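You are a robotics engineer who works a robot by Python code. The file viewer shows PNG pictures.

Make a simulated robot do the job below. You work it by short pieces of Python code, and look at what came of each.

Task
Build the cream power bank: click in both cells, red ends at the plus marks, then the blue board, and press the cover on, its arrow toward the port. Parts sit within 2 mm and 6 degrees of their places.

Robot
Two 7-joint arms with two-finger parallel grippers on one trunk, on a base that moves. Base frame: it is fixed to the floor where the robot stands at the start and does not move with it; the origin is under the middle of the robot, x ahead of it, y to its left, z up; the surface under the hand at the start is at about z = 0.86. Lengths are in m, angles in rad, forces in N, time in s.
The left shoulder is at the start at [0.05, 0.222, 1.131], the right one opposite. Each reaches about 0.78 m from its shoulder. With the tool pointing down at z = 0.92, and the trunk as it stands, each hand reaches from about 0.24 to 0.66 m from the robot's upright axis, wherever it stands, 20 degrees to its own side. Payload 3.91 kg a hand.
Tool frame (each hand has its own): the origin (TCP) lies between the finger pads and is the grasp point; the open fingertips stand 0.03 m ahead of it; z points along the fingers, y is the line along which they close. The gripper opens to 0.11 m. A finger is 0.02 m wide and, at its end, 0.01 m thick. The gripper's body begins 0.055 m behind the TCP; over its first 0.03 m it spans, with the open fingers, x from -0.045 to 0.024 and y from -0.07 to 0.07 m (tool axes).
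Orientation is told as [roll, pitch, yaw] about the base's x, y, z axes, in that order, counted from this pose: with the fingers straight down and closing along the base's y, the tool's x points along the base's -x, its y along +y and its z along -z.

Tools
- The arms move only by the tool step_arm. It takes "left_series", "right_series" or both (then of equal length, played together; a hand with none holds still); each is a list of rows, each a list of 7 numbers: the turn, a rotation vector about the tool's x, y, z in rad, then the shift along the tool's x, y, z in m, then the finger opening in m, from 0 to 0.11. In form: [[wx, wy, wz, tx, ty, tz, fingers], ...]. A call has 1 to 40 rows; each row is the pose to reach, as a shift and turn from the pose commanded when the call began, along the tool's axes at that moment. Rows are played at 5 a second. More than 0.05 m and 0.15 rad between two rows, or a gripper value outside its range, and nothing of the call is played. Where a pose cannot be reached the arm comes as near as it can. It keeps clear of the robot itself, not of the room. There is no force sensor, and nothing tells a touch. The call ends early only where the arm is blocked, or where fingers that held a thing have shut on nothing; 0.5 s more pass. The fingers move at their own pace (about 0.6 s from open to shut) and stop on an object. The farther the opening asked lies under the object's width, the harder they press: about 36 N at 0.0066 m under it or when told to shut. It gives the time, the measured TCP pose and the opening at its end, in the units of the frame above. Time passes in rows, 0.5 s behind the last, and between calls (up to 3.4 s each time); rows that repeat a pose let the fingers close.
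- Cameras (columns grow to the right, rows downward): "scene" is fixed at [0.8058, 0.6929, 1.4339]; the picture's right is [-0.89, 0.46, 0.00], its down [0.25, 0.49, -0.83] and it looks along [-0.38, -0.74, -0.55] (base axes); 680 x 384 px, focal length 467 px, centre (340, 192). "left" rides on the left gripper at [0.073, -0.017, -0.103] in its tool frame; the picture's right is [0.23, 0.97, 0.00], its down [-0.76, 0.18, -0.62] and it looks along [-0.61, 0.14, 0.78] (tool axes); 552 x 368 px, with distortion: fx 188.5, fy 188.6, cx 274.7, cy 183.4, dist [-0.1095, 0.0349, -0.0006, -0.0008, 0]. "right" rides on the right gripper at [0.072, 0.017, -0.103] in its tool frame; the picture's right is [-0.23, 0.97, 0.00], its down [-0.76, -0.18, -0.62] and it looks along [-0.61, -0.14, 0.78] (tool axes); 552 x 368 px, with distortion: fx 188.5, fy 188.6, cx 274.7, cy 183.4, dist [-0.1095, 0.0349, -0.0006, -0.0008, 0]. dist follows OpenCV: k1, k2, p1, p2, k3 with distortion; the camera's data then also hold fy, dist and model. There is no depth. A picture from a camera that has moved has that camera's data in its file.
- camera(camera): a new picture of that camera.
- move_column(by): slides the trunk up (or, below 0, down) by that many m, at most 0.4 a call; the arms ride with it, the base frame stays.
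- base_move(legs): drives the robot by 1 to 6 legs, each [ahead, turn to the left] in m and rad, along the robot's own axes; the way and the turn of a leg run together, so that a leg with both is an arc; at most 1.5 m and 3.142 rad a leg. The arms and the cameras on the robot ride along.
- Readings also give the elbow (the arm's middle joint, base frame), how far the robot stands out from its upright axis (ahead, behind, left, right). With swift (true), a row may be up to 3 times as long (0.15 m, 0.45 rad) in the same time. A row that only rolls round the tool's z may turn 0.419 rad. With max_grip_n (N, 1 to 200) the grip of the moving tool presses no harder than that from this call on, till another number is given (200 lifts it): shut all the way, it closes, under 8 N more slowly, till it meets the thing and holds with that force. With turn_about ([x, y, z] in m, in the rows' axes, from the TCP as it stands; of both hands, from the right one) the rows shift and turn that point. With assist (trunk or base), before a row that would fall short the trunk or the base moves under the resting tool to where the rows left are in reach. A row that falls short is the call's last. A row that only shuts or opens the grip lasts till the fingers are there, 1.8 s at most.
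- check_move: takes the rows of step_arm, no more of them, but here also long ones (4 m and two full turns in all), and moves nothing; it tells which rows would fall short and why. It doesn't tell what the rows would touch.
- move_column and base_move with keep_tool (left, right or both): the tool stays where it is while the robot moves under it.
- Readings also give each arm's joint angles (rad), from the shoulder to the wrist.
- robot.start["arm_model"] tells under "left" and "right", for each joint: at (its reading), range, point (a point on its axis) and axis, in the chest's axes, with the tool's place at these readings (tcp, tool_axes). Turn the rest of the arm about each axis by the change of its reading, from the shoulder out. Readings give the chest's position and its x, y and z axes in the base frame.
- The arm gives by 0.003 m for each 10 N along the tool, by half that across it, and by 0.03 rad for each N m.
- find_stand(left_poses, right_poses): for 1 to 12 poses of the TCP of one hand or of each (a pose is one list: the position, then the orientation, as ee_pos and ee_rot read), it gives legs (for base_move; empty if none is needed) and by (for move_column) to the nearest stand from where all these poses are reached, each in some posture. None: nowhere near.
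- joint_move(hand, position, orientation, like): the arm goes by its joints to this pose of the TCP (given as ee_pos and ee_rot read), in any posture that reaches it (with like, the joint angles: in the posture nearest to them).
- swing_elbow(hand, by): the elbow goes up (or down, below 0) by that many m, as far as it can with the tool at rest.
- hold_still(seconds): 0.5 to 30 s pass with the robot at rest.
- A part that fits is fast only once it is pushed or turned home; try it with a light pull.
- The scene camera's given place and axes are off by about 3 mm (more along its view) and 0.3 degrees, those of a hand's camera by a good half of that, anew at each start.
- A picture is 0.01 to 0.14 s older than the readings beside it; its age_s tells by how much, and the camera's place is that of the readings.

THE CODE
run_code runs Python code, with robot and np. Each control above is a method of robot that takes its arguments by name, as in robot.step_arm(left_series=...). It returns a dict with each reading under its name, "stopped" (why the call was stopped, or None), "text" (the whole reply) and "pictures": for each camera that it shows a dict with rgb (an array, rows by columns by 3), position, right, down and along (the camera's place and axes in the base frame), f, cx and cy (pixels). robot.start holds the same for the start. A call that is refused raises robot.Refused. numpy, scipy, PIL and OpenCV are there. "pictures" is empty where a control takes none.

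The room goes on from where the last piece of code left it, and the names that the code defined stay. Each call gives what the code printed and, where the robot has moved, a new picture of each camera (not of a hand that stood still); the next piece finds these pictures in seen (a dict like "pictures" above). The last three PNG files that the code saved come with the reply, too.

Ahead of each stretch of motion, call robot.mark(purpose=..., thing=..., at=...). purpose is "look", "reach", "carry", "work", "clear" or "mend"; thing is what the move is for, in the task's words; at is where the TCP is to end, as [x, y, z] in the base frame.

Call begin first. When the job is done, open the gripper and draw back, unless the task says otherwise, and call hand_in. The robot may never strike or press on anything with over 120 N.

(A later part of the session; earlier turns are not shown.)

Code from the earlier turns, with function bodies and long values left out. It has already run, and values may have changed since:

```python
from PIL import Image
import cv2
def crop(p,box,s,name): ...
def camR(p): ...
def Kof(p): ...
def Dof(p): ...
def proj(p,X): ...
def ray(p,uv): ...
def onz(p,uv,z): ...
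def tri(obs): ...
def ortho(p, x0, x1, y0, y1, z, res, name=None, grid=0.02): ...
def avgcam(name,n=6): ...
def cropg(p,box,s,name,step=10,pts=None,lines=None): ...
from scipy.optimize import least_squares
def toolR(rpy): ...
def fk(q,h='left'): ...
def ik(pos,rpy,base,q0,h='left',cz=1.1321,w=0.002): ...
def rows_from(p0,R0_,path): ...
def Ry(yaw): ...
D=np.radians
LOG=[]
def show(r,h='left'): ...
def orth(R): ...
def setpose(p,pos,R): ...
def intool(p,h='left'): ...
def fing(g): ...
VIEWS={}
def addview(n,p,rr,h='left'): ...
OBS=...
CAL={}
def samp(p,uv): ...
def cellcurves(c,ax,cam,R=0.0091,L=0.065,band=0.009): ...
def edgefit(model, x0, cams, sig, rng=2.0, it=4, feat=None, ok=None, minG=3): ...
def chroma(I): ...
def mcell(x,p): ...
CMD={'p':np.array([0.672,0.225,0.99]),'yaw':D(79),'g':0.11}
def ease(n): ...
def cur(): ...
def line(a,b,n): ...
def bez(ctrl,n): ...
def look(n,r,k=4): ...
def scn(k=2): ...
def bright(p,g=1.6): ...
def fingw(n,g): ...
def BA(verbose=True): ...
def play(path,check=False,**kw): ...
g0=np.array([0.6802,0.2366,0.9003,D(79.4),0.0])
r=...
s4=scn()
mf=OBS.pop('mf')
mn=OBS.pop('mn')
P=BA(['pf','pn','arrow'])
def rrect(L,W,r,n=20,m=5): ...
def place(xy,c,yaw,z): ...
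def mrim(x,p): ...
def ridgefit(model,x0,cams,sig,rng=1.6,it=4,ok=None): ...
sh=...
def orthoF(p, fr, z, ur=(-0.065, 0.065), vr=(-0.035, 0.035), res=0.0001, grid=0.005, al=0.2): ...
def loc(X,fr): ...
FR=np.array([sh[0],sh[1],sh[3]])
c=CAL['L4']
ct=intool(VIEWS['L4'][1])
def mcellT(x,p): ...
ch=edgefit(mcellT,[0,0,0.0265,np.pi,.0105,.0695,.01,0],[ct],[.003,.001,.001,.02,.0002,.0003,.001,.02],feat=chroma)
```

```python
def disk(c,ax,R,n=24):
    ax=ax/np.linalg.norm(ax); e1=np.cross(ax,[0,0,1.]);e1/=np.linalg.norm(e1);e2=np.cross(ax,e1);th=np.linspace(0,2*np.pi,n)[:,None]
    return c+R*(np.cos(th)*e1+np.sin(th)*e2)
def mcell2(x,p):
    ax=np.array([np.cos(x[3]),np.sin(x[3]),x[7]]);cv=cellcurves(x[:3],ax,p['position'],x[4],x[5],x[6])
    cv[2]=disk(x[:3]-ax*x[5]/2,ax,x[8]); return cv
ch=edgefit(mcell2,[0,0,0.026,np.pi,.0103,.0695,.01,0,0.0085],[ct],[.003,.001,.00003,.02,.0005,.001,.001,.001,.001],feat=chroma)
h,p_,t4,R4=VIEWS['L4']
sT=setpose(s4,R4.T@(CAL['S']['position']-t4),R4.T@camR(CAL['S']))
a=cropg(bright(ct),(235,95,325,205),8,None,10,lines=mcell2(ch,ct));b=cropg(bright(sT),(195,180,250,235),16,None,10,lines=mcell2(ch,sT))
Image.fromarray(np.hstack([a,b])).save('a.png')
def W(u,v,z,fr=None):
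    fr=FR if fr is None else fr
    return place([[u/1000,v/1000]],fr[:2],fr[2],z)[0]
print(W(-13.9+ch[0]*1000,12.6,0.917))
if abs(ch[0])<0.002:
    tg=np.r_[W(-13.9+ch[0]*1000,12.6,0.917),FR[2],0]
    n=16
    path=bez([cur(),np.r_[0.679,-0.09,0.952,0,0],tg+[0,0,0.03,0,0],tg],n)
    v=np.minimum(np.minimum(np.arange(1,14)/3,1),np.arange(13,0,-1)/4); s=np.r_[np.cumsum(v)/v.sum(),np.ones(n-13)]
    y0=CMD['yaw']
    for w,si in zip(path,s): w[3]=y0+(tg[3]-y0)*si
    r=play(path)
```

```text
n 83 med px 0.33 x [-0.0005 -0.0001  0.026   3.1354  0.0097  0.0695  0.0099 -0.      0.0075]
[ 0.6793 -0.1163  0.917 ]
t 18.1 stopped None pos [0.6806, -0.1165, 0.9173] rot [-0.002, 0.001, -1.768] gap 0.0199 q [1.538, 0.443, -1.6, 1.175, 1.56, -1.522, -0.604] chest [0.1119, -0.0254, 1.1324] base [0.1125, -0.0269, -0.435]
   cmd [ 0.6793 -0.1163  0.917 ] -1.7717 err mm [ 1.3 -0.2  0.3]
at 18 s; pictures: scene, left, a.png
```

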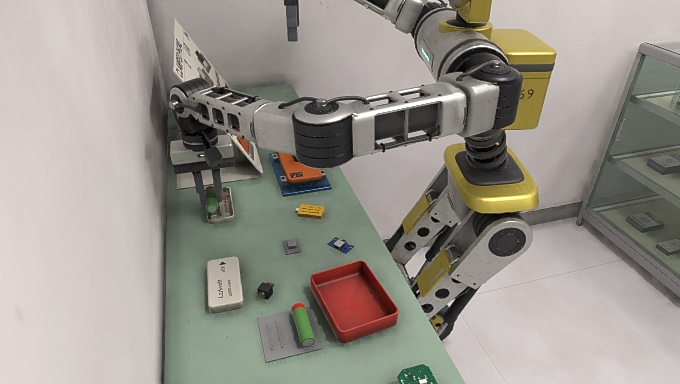

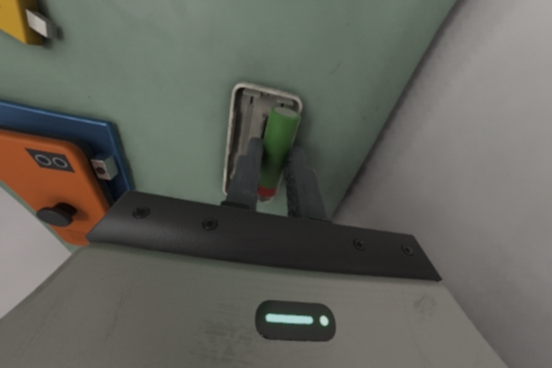

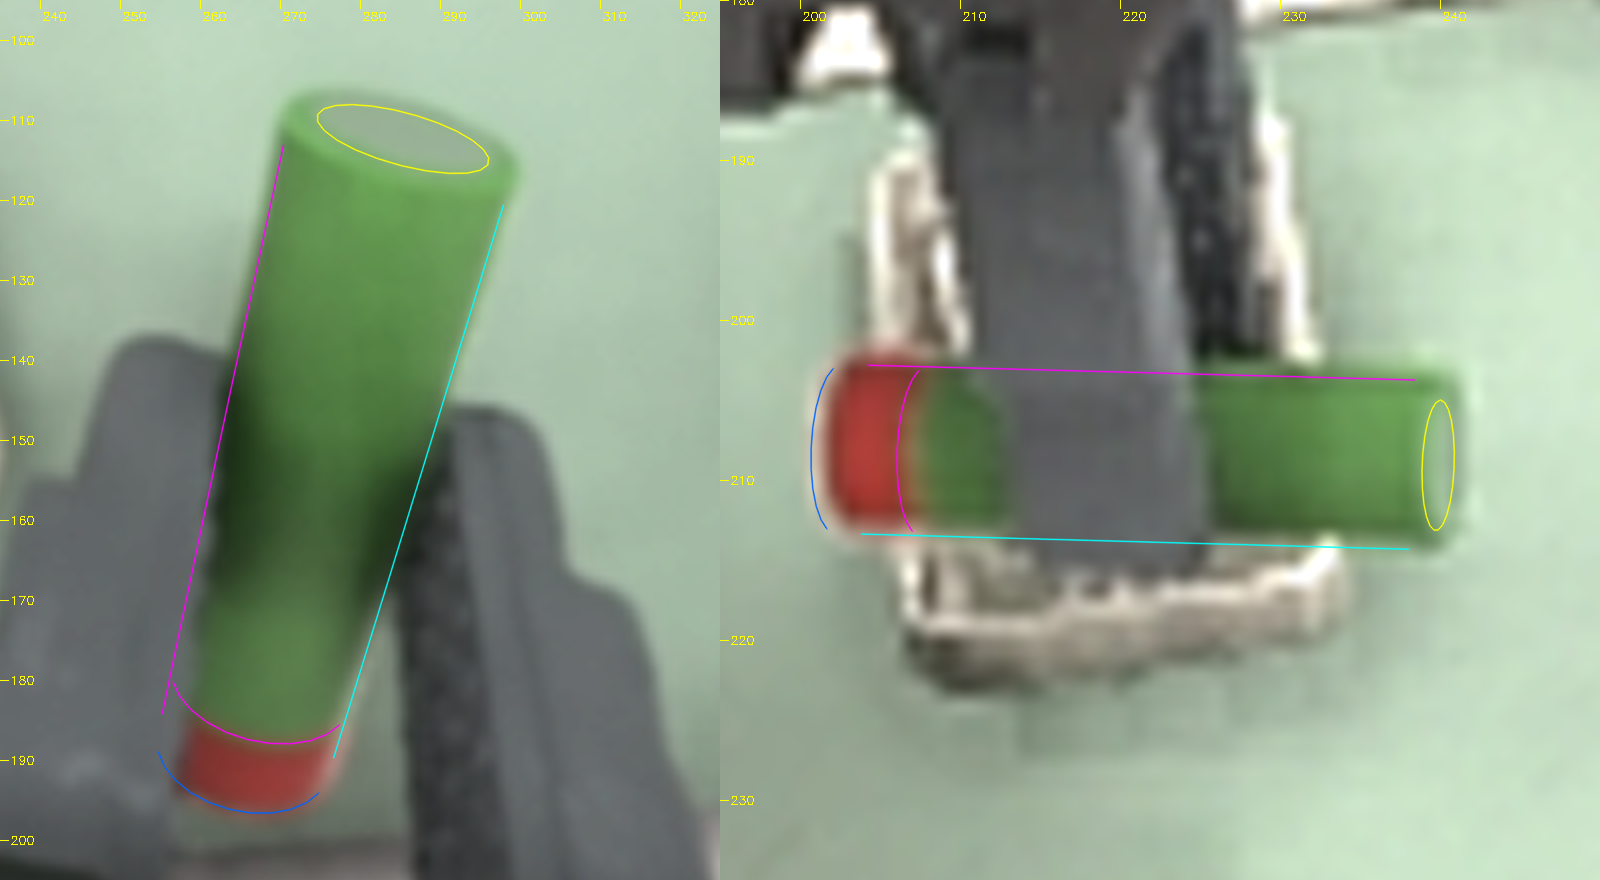

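```python
c=look('L5',r,6); s5=scn()
def ok5(p,uv): return (uv[:,1]<112)|((uv[:,0]<233)&(uv[:,1]<185))
sh5=ridgefit(mrim,sh,[c],[.003,.003,.001,.02,1e-5,1e-4,1e-4],rng=2.5,ok=ok5)
F5=np.array([sh5[0],sh5[1],sh5[3]])
h,p_,t5,R5=VIEWS['L5']
print('tcp',loc(t5,F5),'cell',loc(t5+R5@ch[:3],F5),'cam',loc(c['position'],F5), 'minus end',loc(onz(c,(285.3,111.6),t5[2]-0.026),F5))
cropg(bright(c,1.5),(212,72,322,205),9,'a.png',10,lines=mrim(sh5,c))
Image.fromarray(np.vstack([orthoF(bright(c,1.5),F5,0.8633),orthoF(bright(c,1.5),F5,0.877)])).save('b.png')
cropg(s5,(190,170,250,230),14,'c.png')
```

```text
n 69 med px 0.1 x [ 0.6644 -0.1276  0.8712 -1.7714  0.1098  0.052   0.0077] -101.49304325887806
tcp [-14.1  13.7 917.3] cell [-13.7  13.5 891.3] cam [ -86.1   -3.  1019.1] minus end [-48.8  13.1 891.3]
at 18 s; pictures: a.png, b.png, c.png
```

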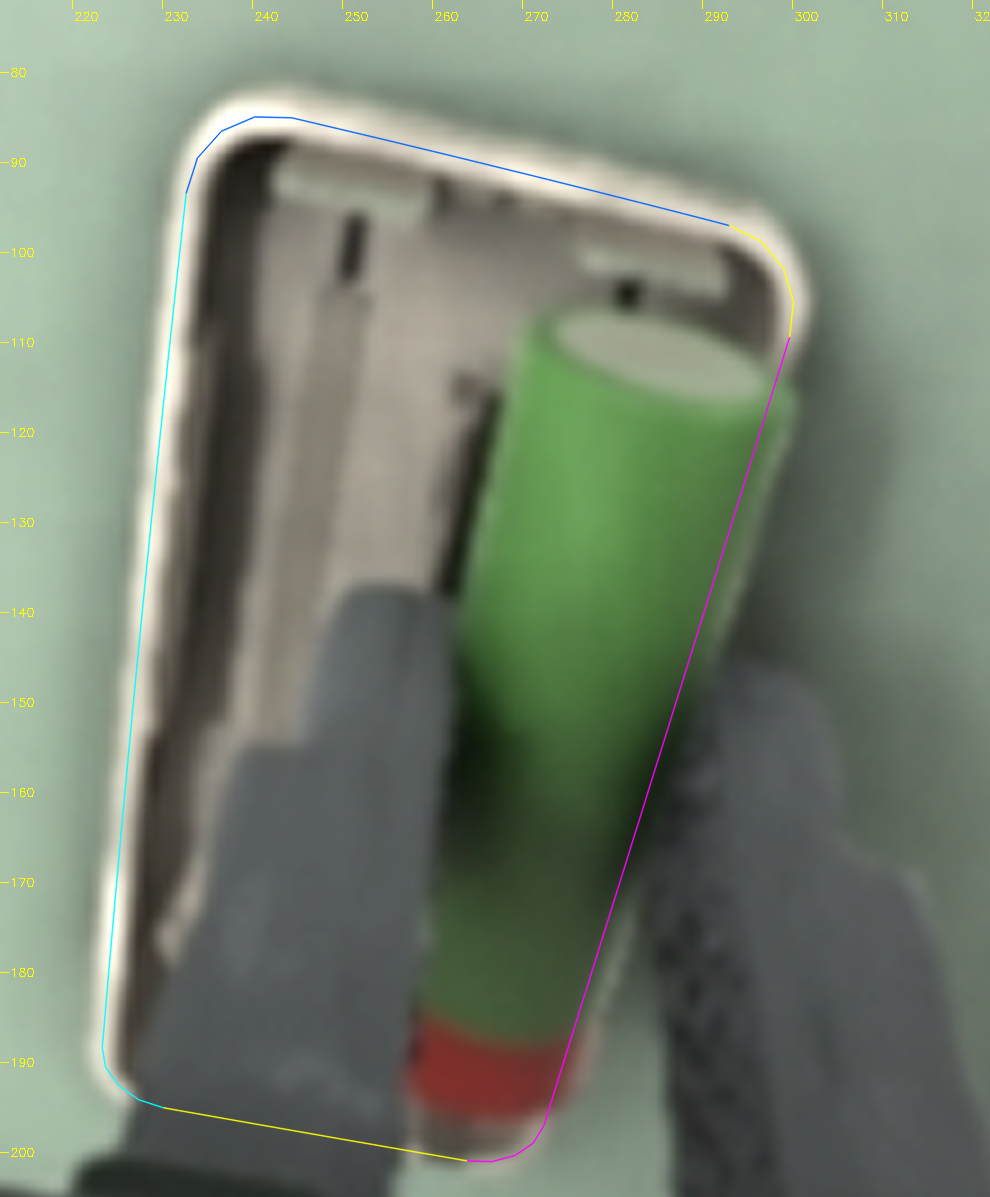

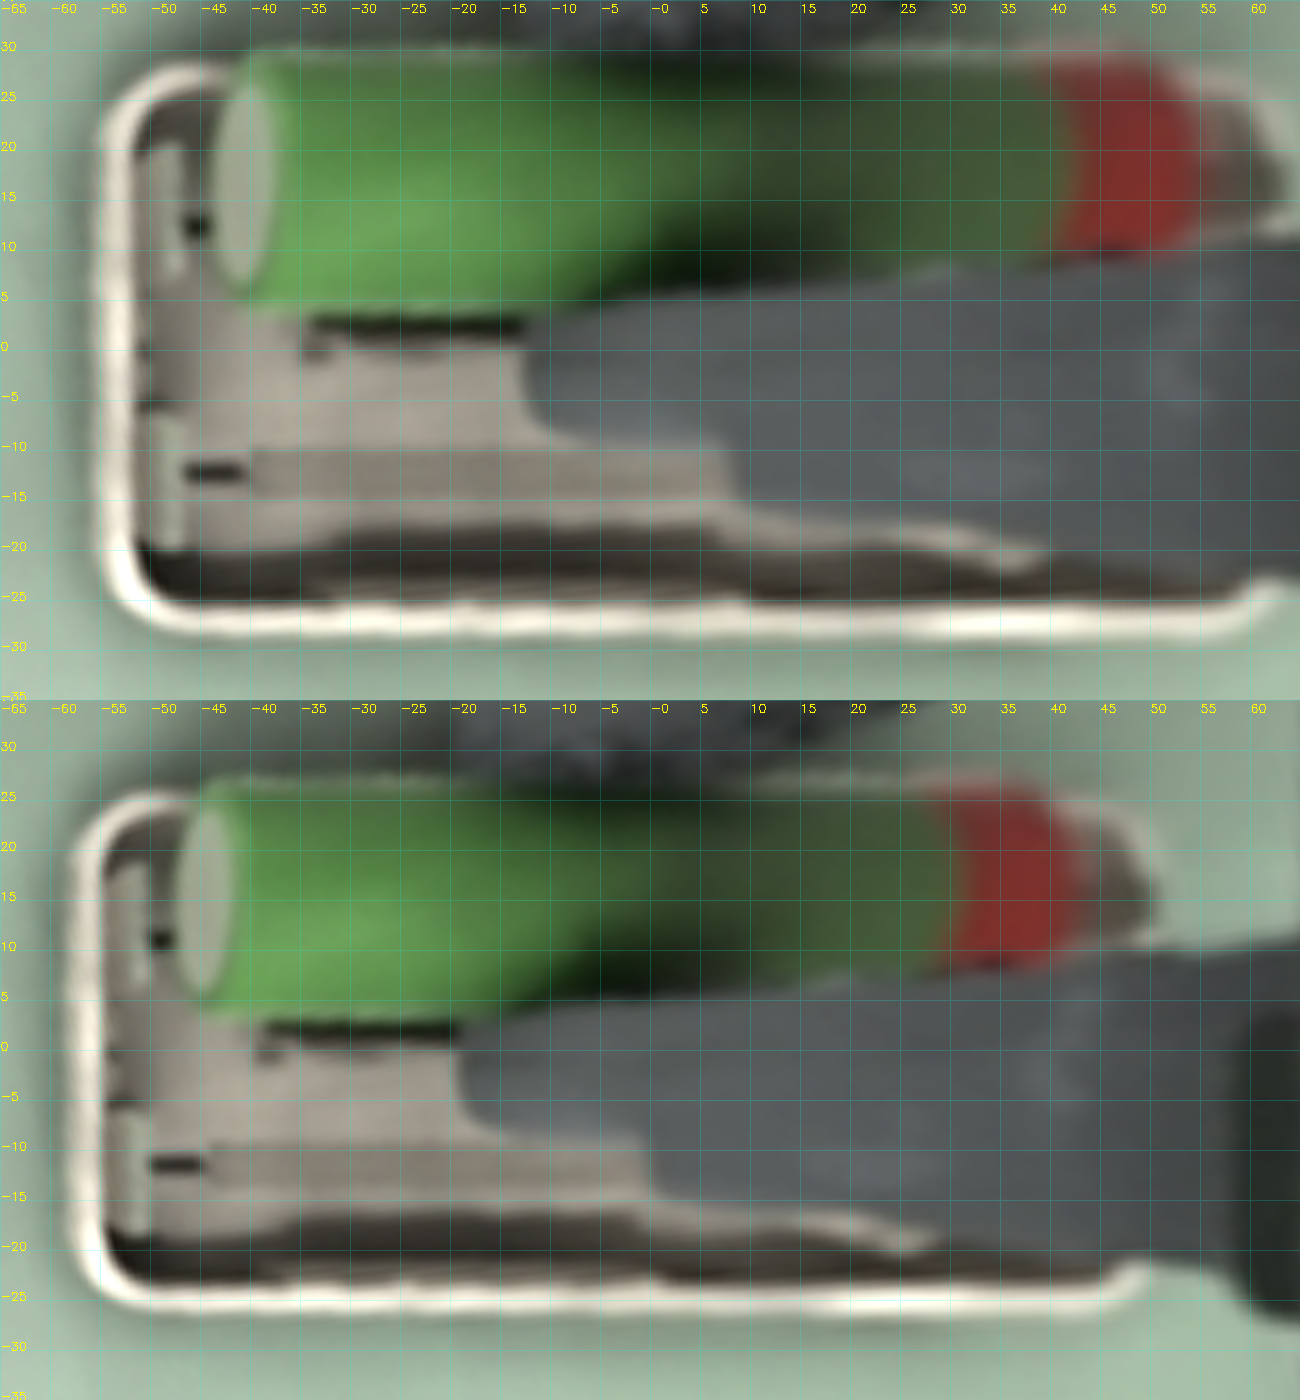

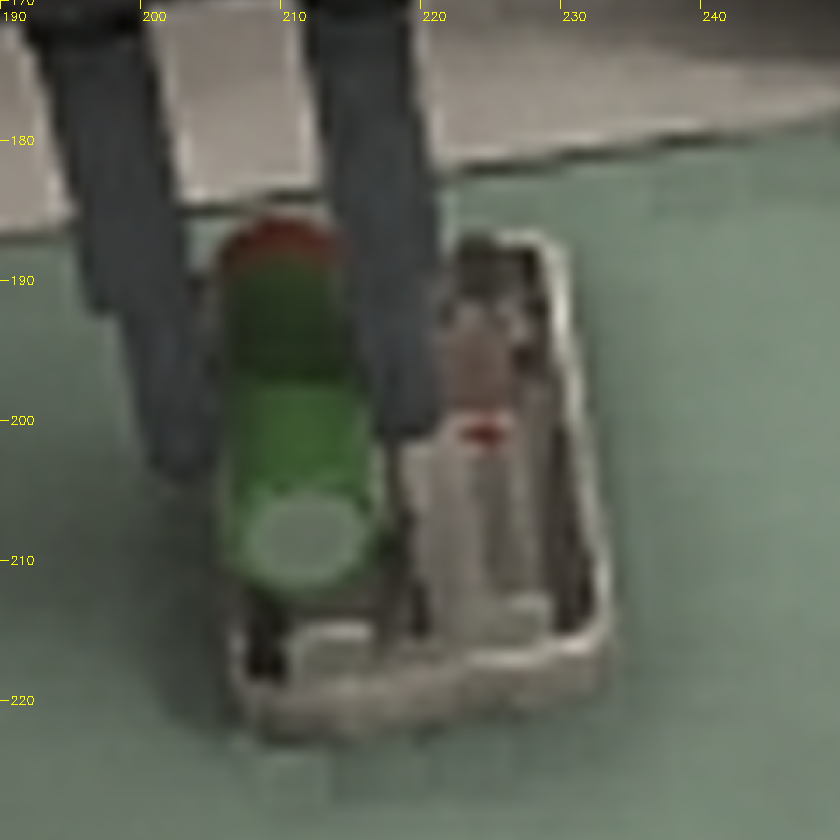

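```python
def dW(du,dv,dz=0,yaw=None):
    y=FR[2] if yaw is None else yaw
    return np.array([np.cos(y)*du-np.sin(y)*dv,np.sin(y)*du+np.cos(y)*dv,dz,0,0])/1000
a=cur(); tg=a+dW(-0.5,-0.9); tg[2]=0.9015
robot.mark(purpose='carry',thing='first cell',at=[float(v) for v in tg[:3]])
r=play(bez([a,tg+[0,0,0.013,0,0],tg+[0,0,0.004,0,0],tg],6))
c=look('L6',r,4); s6=scn()
sh6=ridgefit(mrim,sh5,[c],[.003,.003,.001,.02,1e-5,1e-4,1e-4],rng=2.5,ok=lambda p,uv:(uv[:,1]<112)|((uv[:,0]<231)&(uv[:,1]<180)))
F6=sh6[[0,1,3]];h,p_,t,R=VIEWS['L6'];print('tcp',loc(t,F6))
a=cropg(bright(c,1.5),(212,72,322,215),7,None,10,lines=mcell2(ch,ct) and [l@R.T+t for l in mcell2(ch,ct)]);b=cropg(s6,(190,160,250,231.5),14,None)
Image.fromarray(np.hstack([a,b])).save('a.png')
```

```text
t 19.6 stopped None pos [0.6801, -0.1157, 0.9047] rot [-0.001, 0.001, -1.768] gap 0.0199 q [1.518, 0.442, -1.618, 1.169, 1.553, -1.489, -0.606] chest [0.1115, -0.0228, 1.1336] base [0.1125, -0.0269, -0.435]
   cmd [ 0.6785 -0.1156  0.9015] -1.7717 err mm [ 1.6 -0.1  3.2]
n 59 med px 0.09 x [ 0.6643 -0.1277  0.8713 -1.7744  0.1098  0.052   0.0077] -101.66709534216405
tcp [-14.9  13.1 904.7]
at 20 s; pictures: scene, left, a.png
```

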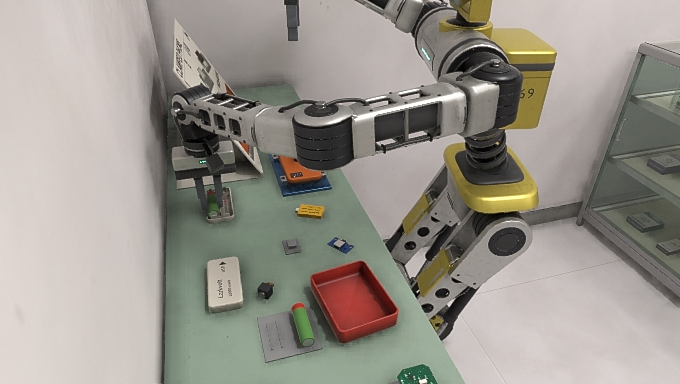

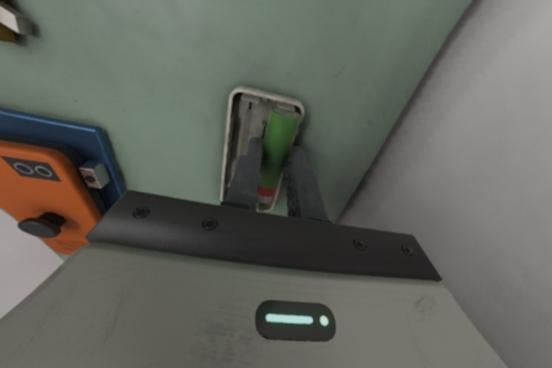

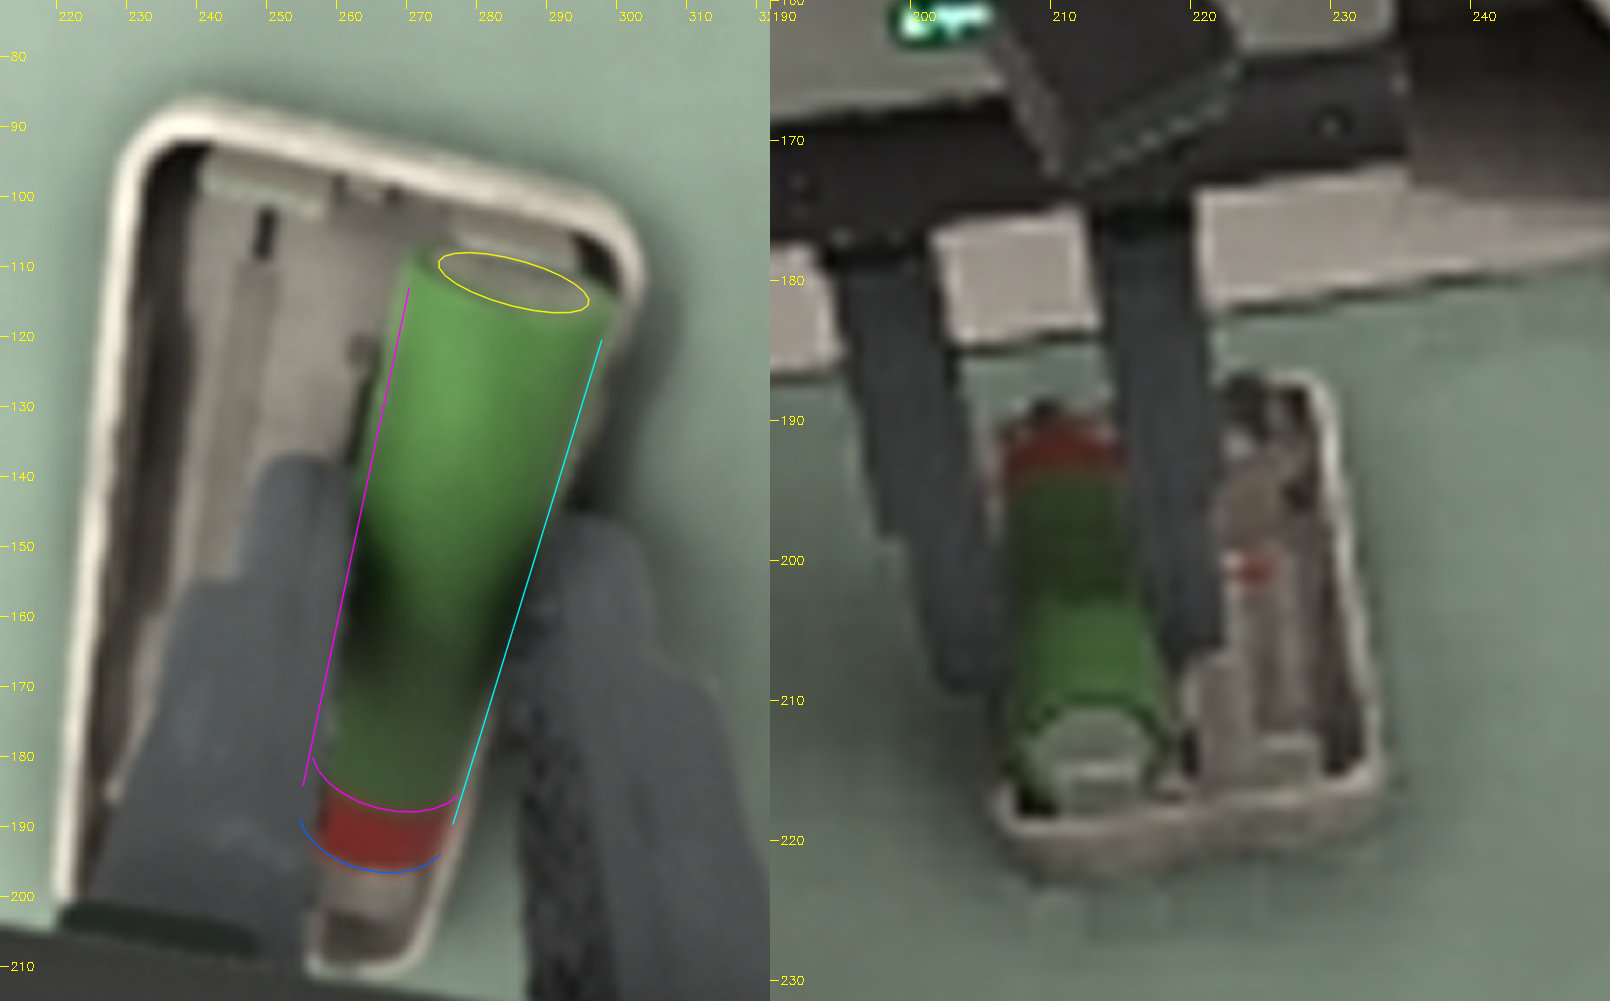

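```python
def at(z=None,g=None,base=None):
    w=cur() if base is None else np.array(base,float).copy()
    if z is not None: w[2]=z
    if g is not None: w[4]=g
    return w
b=cur()+dW(0.5,-0.3)
robot.mark(purpose='work',thing='first cell',at=[float(b[0]),float(b[1]),0.913])
path=[at(0.9035,0.027),at(0.912,0.027),at(0.924,0.027,b),at(0.926,0.02,b),at(0.926,0.0,b),at(0.921,0,b),at(0.916,0,b),at(0.912,0,b),at(0.9085,0,b),at(0.906,0,b)]
r=play(path)
c=look('L7',r,4); s7=scn()
def seatcell(v,z,p,fr=None,u=-14.2):
    fr=FR if fr is None else fr
    return mcell2(np.r_[W(u,v,z,fr),fr[2],.0105,.0695,.01,0,0.008],p)
a=cropg(bright(c,1.5),(212,72,322,215),7,None,10,lines=seatcell(12.4,0.873,c,F6));b_=cropg(s7,(190,160,250,231.5),14,None,lines=seatcell(12.4,0.873,s7))
Image.fromarray(np.hstack([a,b_])).save('a.png')
```

```text
t 22.3 stopped None pos [0.6793, -0.1159, 0.9135] rot [0.004, 0.001, -1.767] gap 0.0 q [1.524, 0.443, -1.6, 1.178, 1.546, -1.508, -0.6] chest [0.111, -0.0226, 1.1336] base [0.1125, -0.0269, -0.435]
   cmd [ 0.6781 -0.116   0.906 ] -1.7717 err mm [1.2 0.1 7.5]
at 22 s; pictures: scene, left, a.png
```

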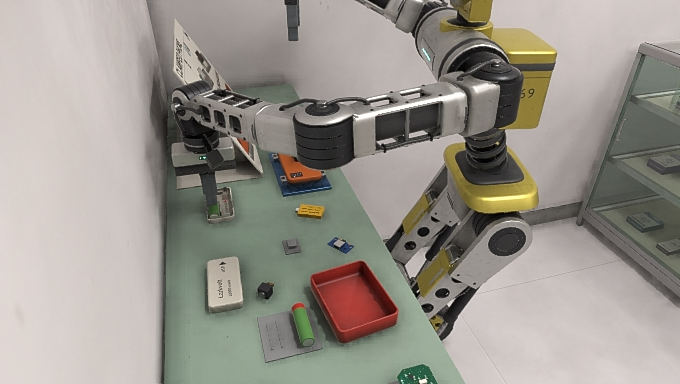

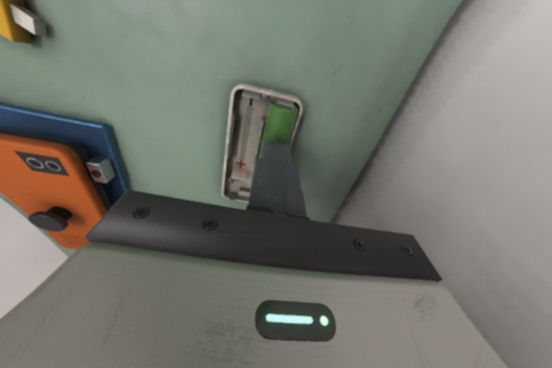

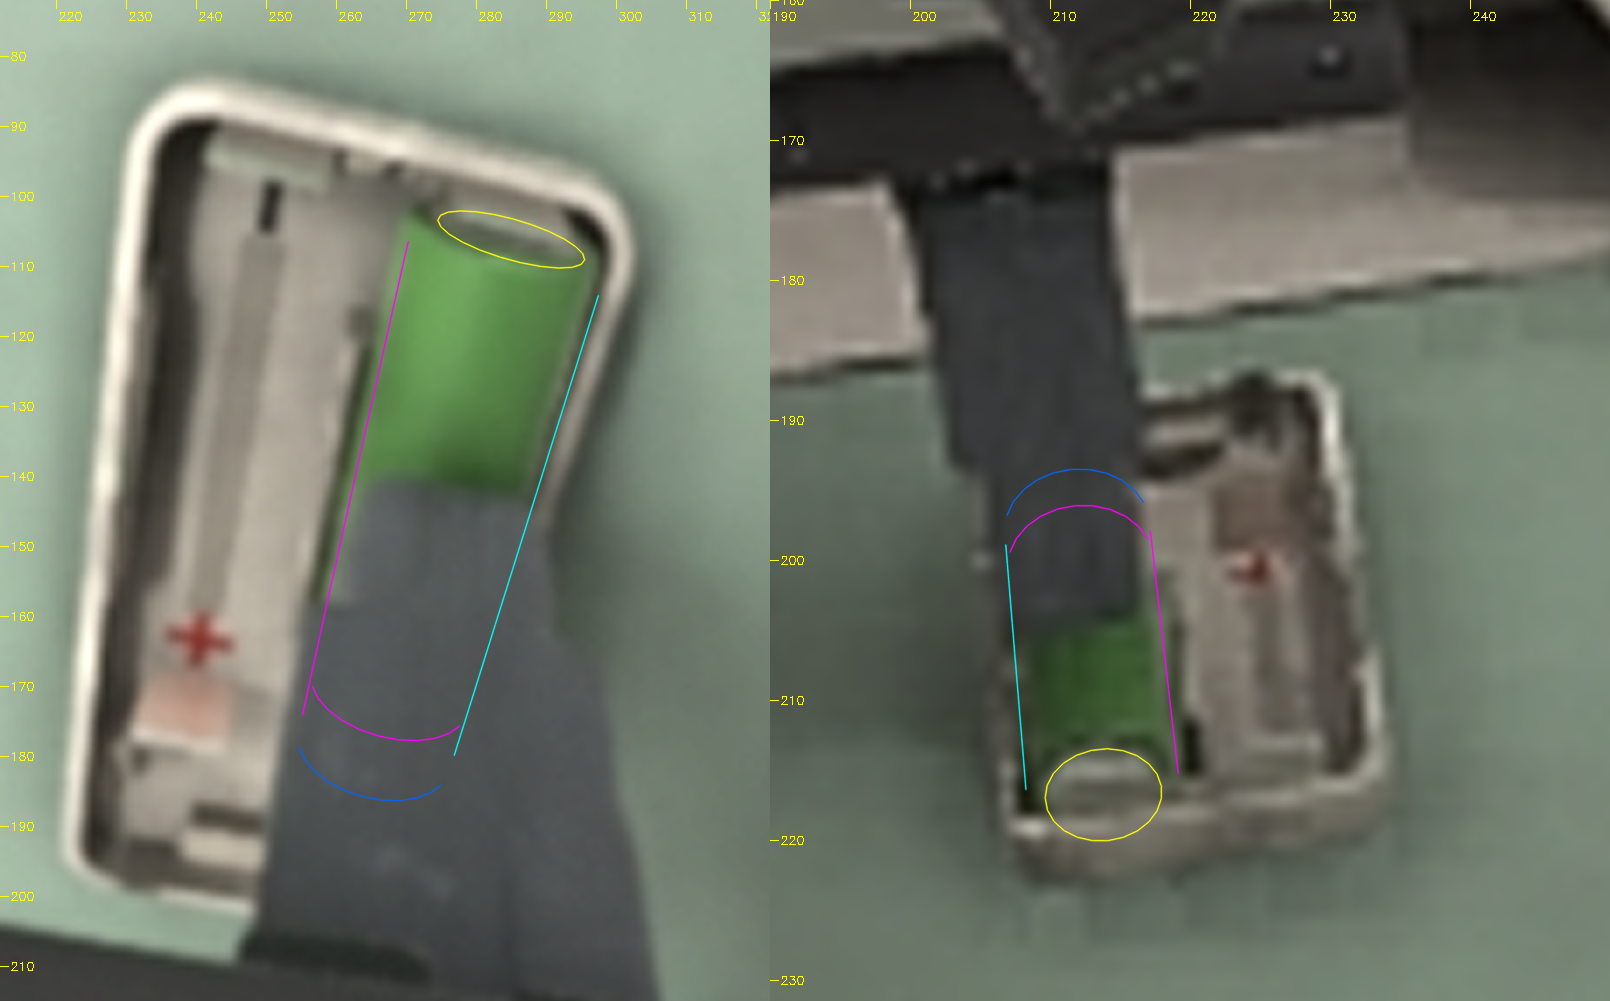

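```python
r=play([at(0.9035),at(0.902)])
c=look('L8',r,4)
okA=lambda p,uv:(uv[:,1]<135)|((uv[:,0]<245))
for n in ('L7','L8'):
    s_=ridgefit(mrim,sh6,[CAL[n]],[.003,.003,.003,.02,1e-5,1e-4,1e-4],rng=2.5,ok=okA)
    print(n,'tcp',loc(VIEWS[n][2],s_[[0,1,3]]),'above rim',VIEWS[n][2][2]-s_[2])
a=cropg(bright(CAL['L7'],1.5),(212,72,322,215),7,None,10);b_=cropg(bright(c,1.5),(212,72,322,215),7,None,10)
Image.fromarray(np.hstack([a,b_])).save('a.png')
```

```text
t 23.3 stopped None pos [0.6791, -0.1207, 0.9126] rot [0.008, -0.004, -1.77] gap 0.0 q [1.522, 0.44, -1.597, 1.175, 1.545, -1.503, -0.6] chest [0.1111, -0.0244, 1.1343] base [0.1125, -0.027, -0.435]
   cmd [ 0.6781 -0.116   0.902 ] -1.7717 err mm [ 1.  -4.7 10.6]
n 88 med px 0.09 x [ 0.6632 -0.1272  0.8729 -1.7747  0.1098  0.0517  0.0076] -101.6847891203729
L7 tcp [-14.3  13.5 913.5] above rim 0.04062534420242814
n 87 med px 0.09 x [ 0.6632 -0.1321  0.8722 -1.7811  0.1098  0.0516  0.0076] -102.04720051651037
L8 tcp [-14.5  13.2 912.6] above rim 0.040381507710231745
at 25 s; pictures: scene, left, a.png
```

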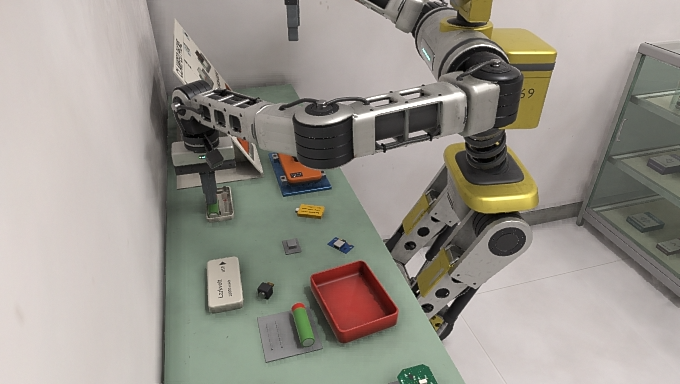

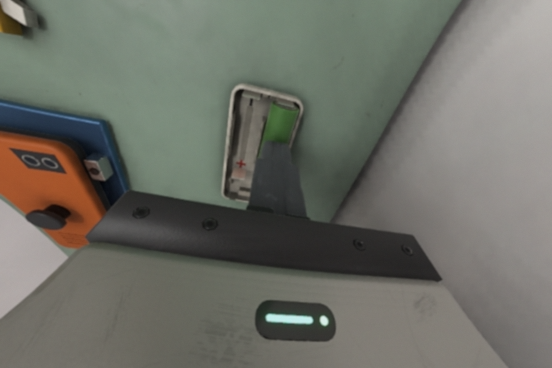

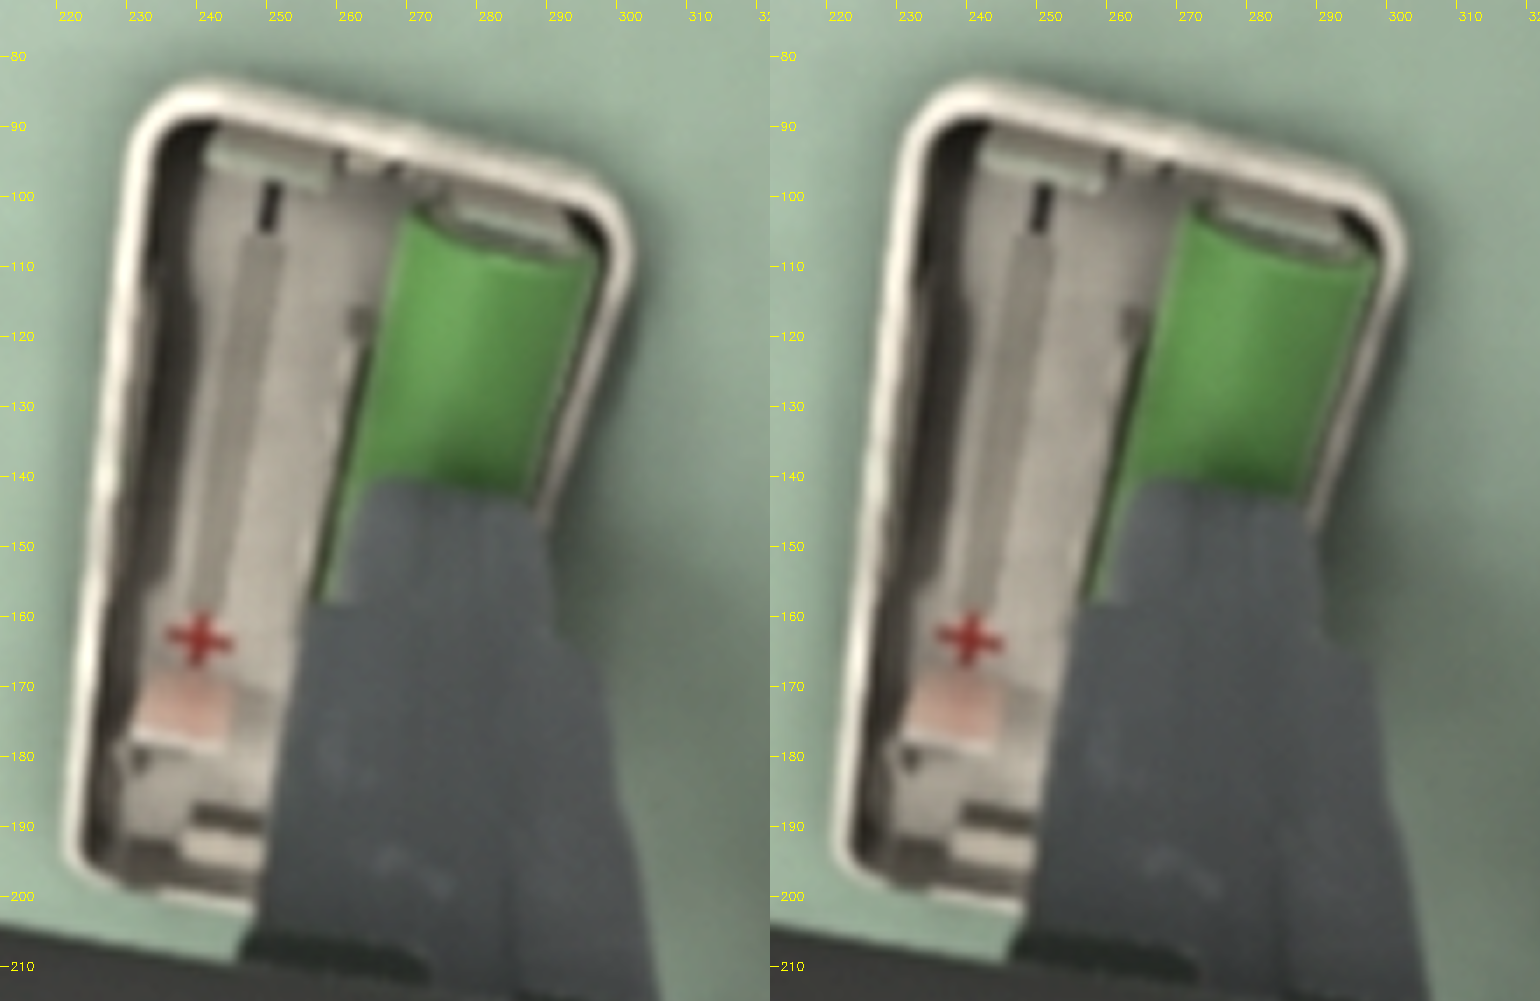

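```python
rr=robot.camera(camera='scene'); print(rr['text'])
s8=scn()
a=cropg(s7,(160,110,270,235),7,None,10,lines=mrim(sh,s7));b_=cropg(s8,(160,110,270,235),7,None,10,lines=mrim(sh,s7))
Image.fromarray(np.hstack([a,b_])).save('a.png')
cn=edgefit(mcell,[0.6372,0.2439,0.8735,D(-100.6),.0105,.0695,.01,0],[CAL['S'],CAL['L2'],CAL['L3']],[.01,.01,.01,.1,.001,.0001,.0001,1e-4],feat=chroma,ok=lambda p,uv:(uv[:,1]<165)|(p is not CAL['L3']))
print(LOG[-1]['text'])
```

```text
taken
n 207 med px 0.2 x [ 0.637   0.245   0.8734 -1.7635  0.0103  0.0695  0.0111  0.    ]
time_s: 23.3
left_ee_pos: [0.6791, -0.1207, 0.9126]
left_ee_rot: [0.008, -0.004, -1.77]
left_finger_gap: 0.0
left_joint angles: [1.522, 0.44, -1.597, 1.175, 1.545, -1.503, -0.6]
left_elbow: [0.5493, 0.1389, 1.1223]
right_ee_pos: [0.4105, -0.2951, 1.1752]
right_ee_rot: [0.001, -0.001, -0.433]
right_finger_gap: 0.11
right_joint angles: [1.95, 0.55, -1.271, 1.684, -1.157, 2.005, -1.866]
right_elbow: [0.226, -0.4714, 1.2372]
left joints allow a turn about the tool's z of: [2.269, -3.491]
trunk travel left (down, up): [-0.373, 0.11]
robot x, y, heading: [0.1125, -0.027, -0.435]
stands out: [0.614, 0.293, 0.394, 0.43]
chest position: [0.1111, -0.0244, 1.1343]
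chest axes: [[0.9078, -0.4194, 0.0015], [0.4194, 0.9078, 0.0008], [-0.0016, -0.0001, 1.0]]
at 29 s; pictures: a.png
```

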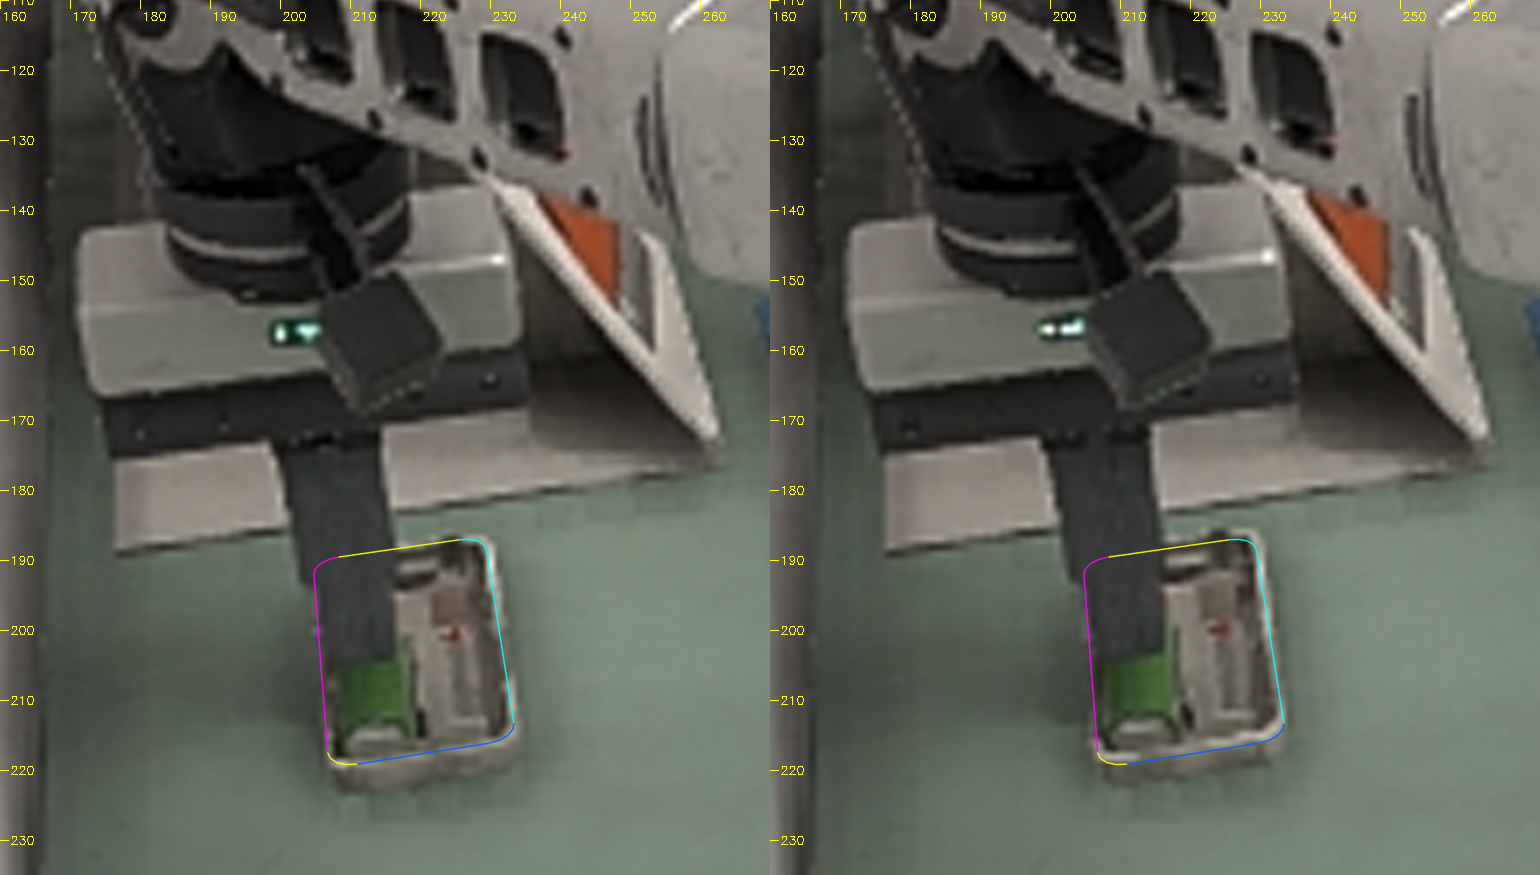

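```python
def ramp(n,i0,i1,a=3,b=3):
    m=i1-i0; v=np.minimum(np.minimum(np.arange(1,m+1)/a,1),np.arange(m,0,-1)/b)
    return np.r_[np.zeros(i0),np.cumsum(v)/v.sum(),np.ones(n-i1)]
def arch(a,b,ztop,n,nup,ndn,xy=None,yaw=None,g=None):
    # flowing lift - travel - descend; index ranges overlap
    a=np.array(a,float);b=np.array(b,float)
    def es(i0,i1): return np.r_[np.zeros(i0),ease(i1-i0),np.ones(n-i1)]
    s=es(*xy); sy=ramp(n,*(yaw or xy)); sg_=ramp(n,*(g or xy),1,1)
    z=a[2]+(ztop-a[2])*es(0,nup)+(b[2]-ztop)*es(n-ndn,n)
    return [np.array([a[0]+(b[0]-a[0])*s[i],a[1]+(b[1]-a[1])*s[i],z[i],a[3]+(b[3]-a[3])*sy[i],a[4]+(b[4]-a[4])*sg_[i]]) for i in range(n)]
tg=np.array([0.6363,0.2450,0.9073,D(-10.7),0.084])
path=arch(cur(),tg,0.955,22,6,7,xy=(3,19),g=(5,9))
robot.mark(purpose='reach',thing='second cell',at=[float(v) for v in tg[:3]])
r=play(path)
c=look('L9',r,4); s9=scn(4)
cropg(bright(c),(195,90,375,215),8,'a.png',10,lines=mcell(cn,c)+fingw('L9',0.084),pts=[P[k] for k in ('pl1','pl2','pl3','pl4','spot')])
cropg(s9,(195,175,245,232),18,'b.png',10)
cropg(bright(s9,1.3),(255,285,345,375),11,'c.png',10)
```

```text
t 33.1 stopped None pos [0.6374, 0.2449, 0.9075] rot [-0.003, -0.001, -0.192] gap 0.0844 q [1.566, 1.534, -1.674, 1.791, 1.546, -1.463, 0.499] chest [0.1118, -0.0245, 1.1302] base [0.1125, -0.0269, -0.435]
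   cmd [0.6363 0.245  0.9073] -0.1868 err mm [ 1.1 -0.1  0.2]
at 33 s; pictures: scene, left, a.png, b.png, c.png
```

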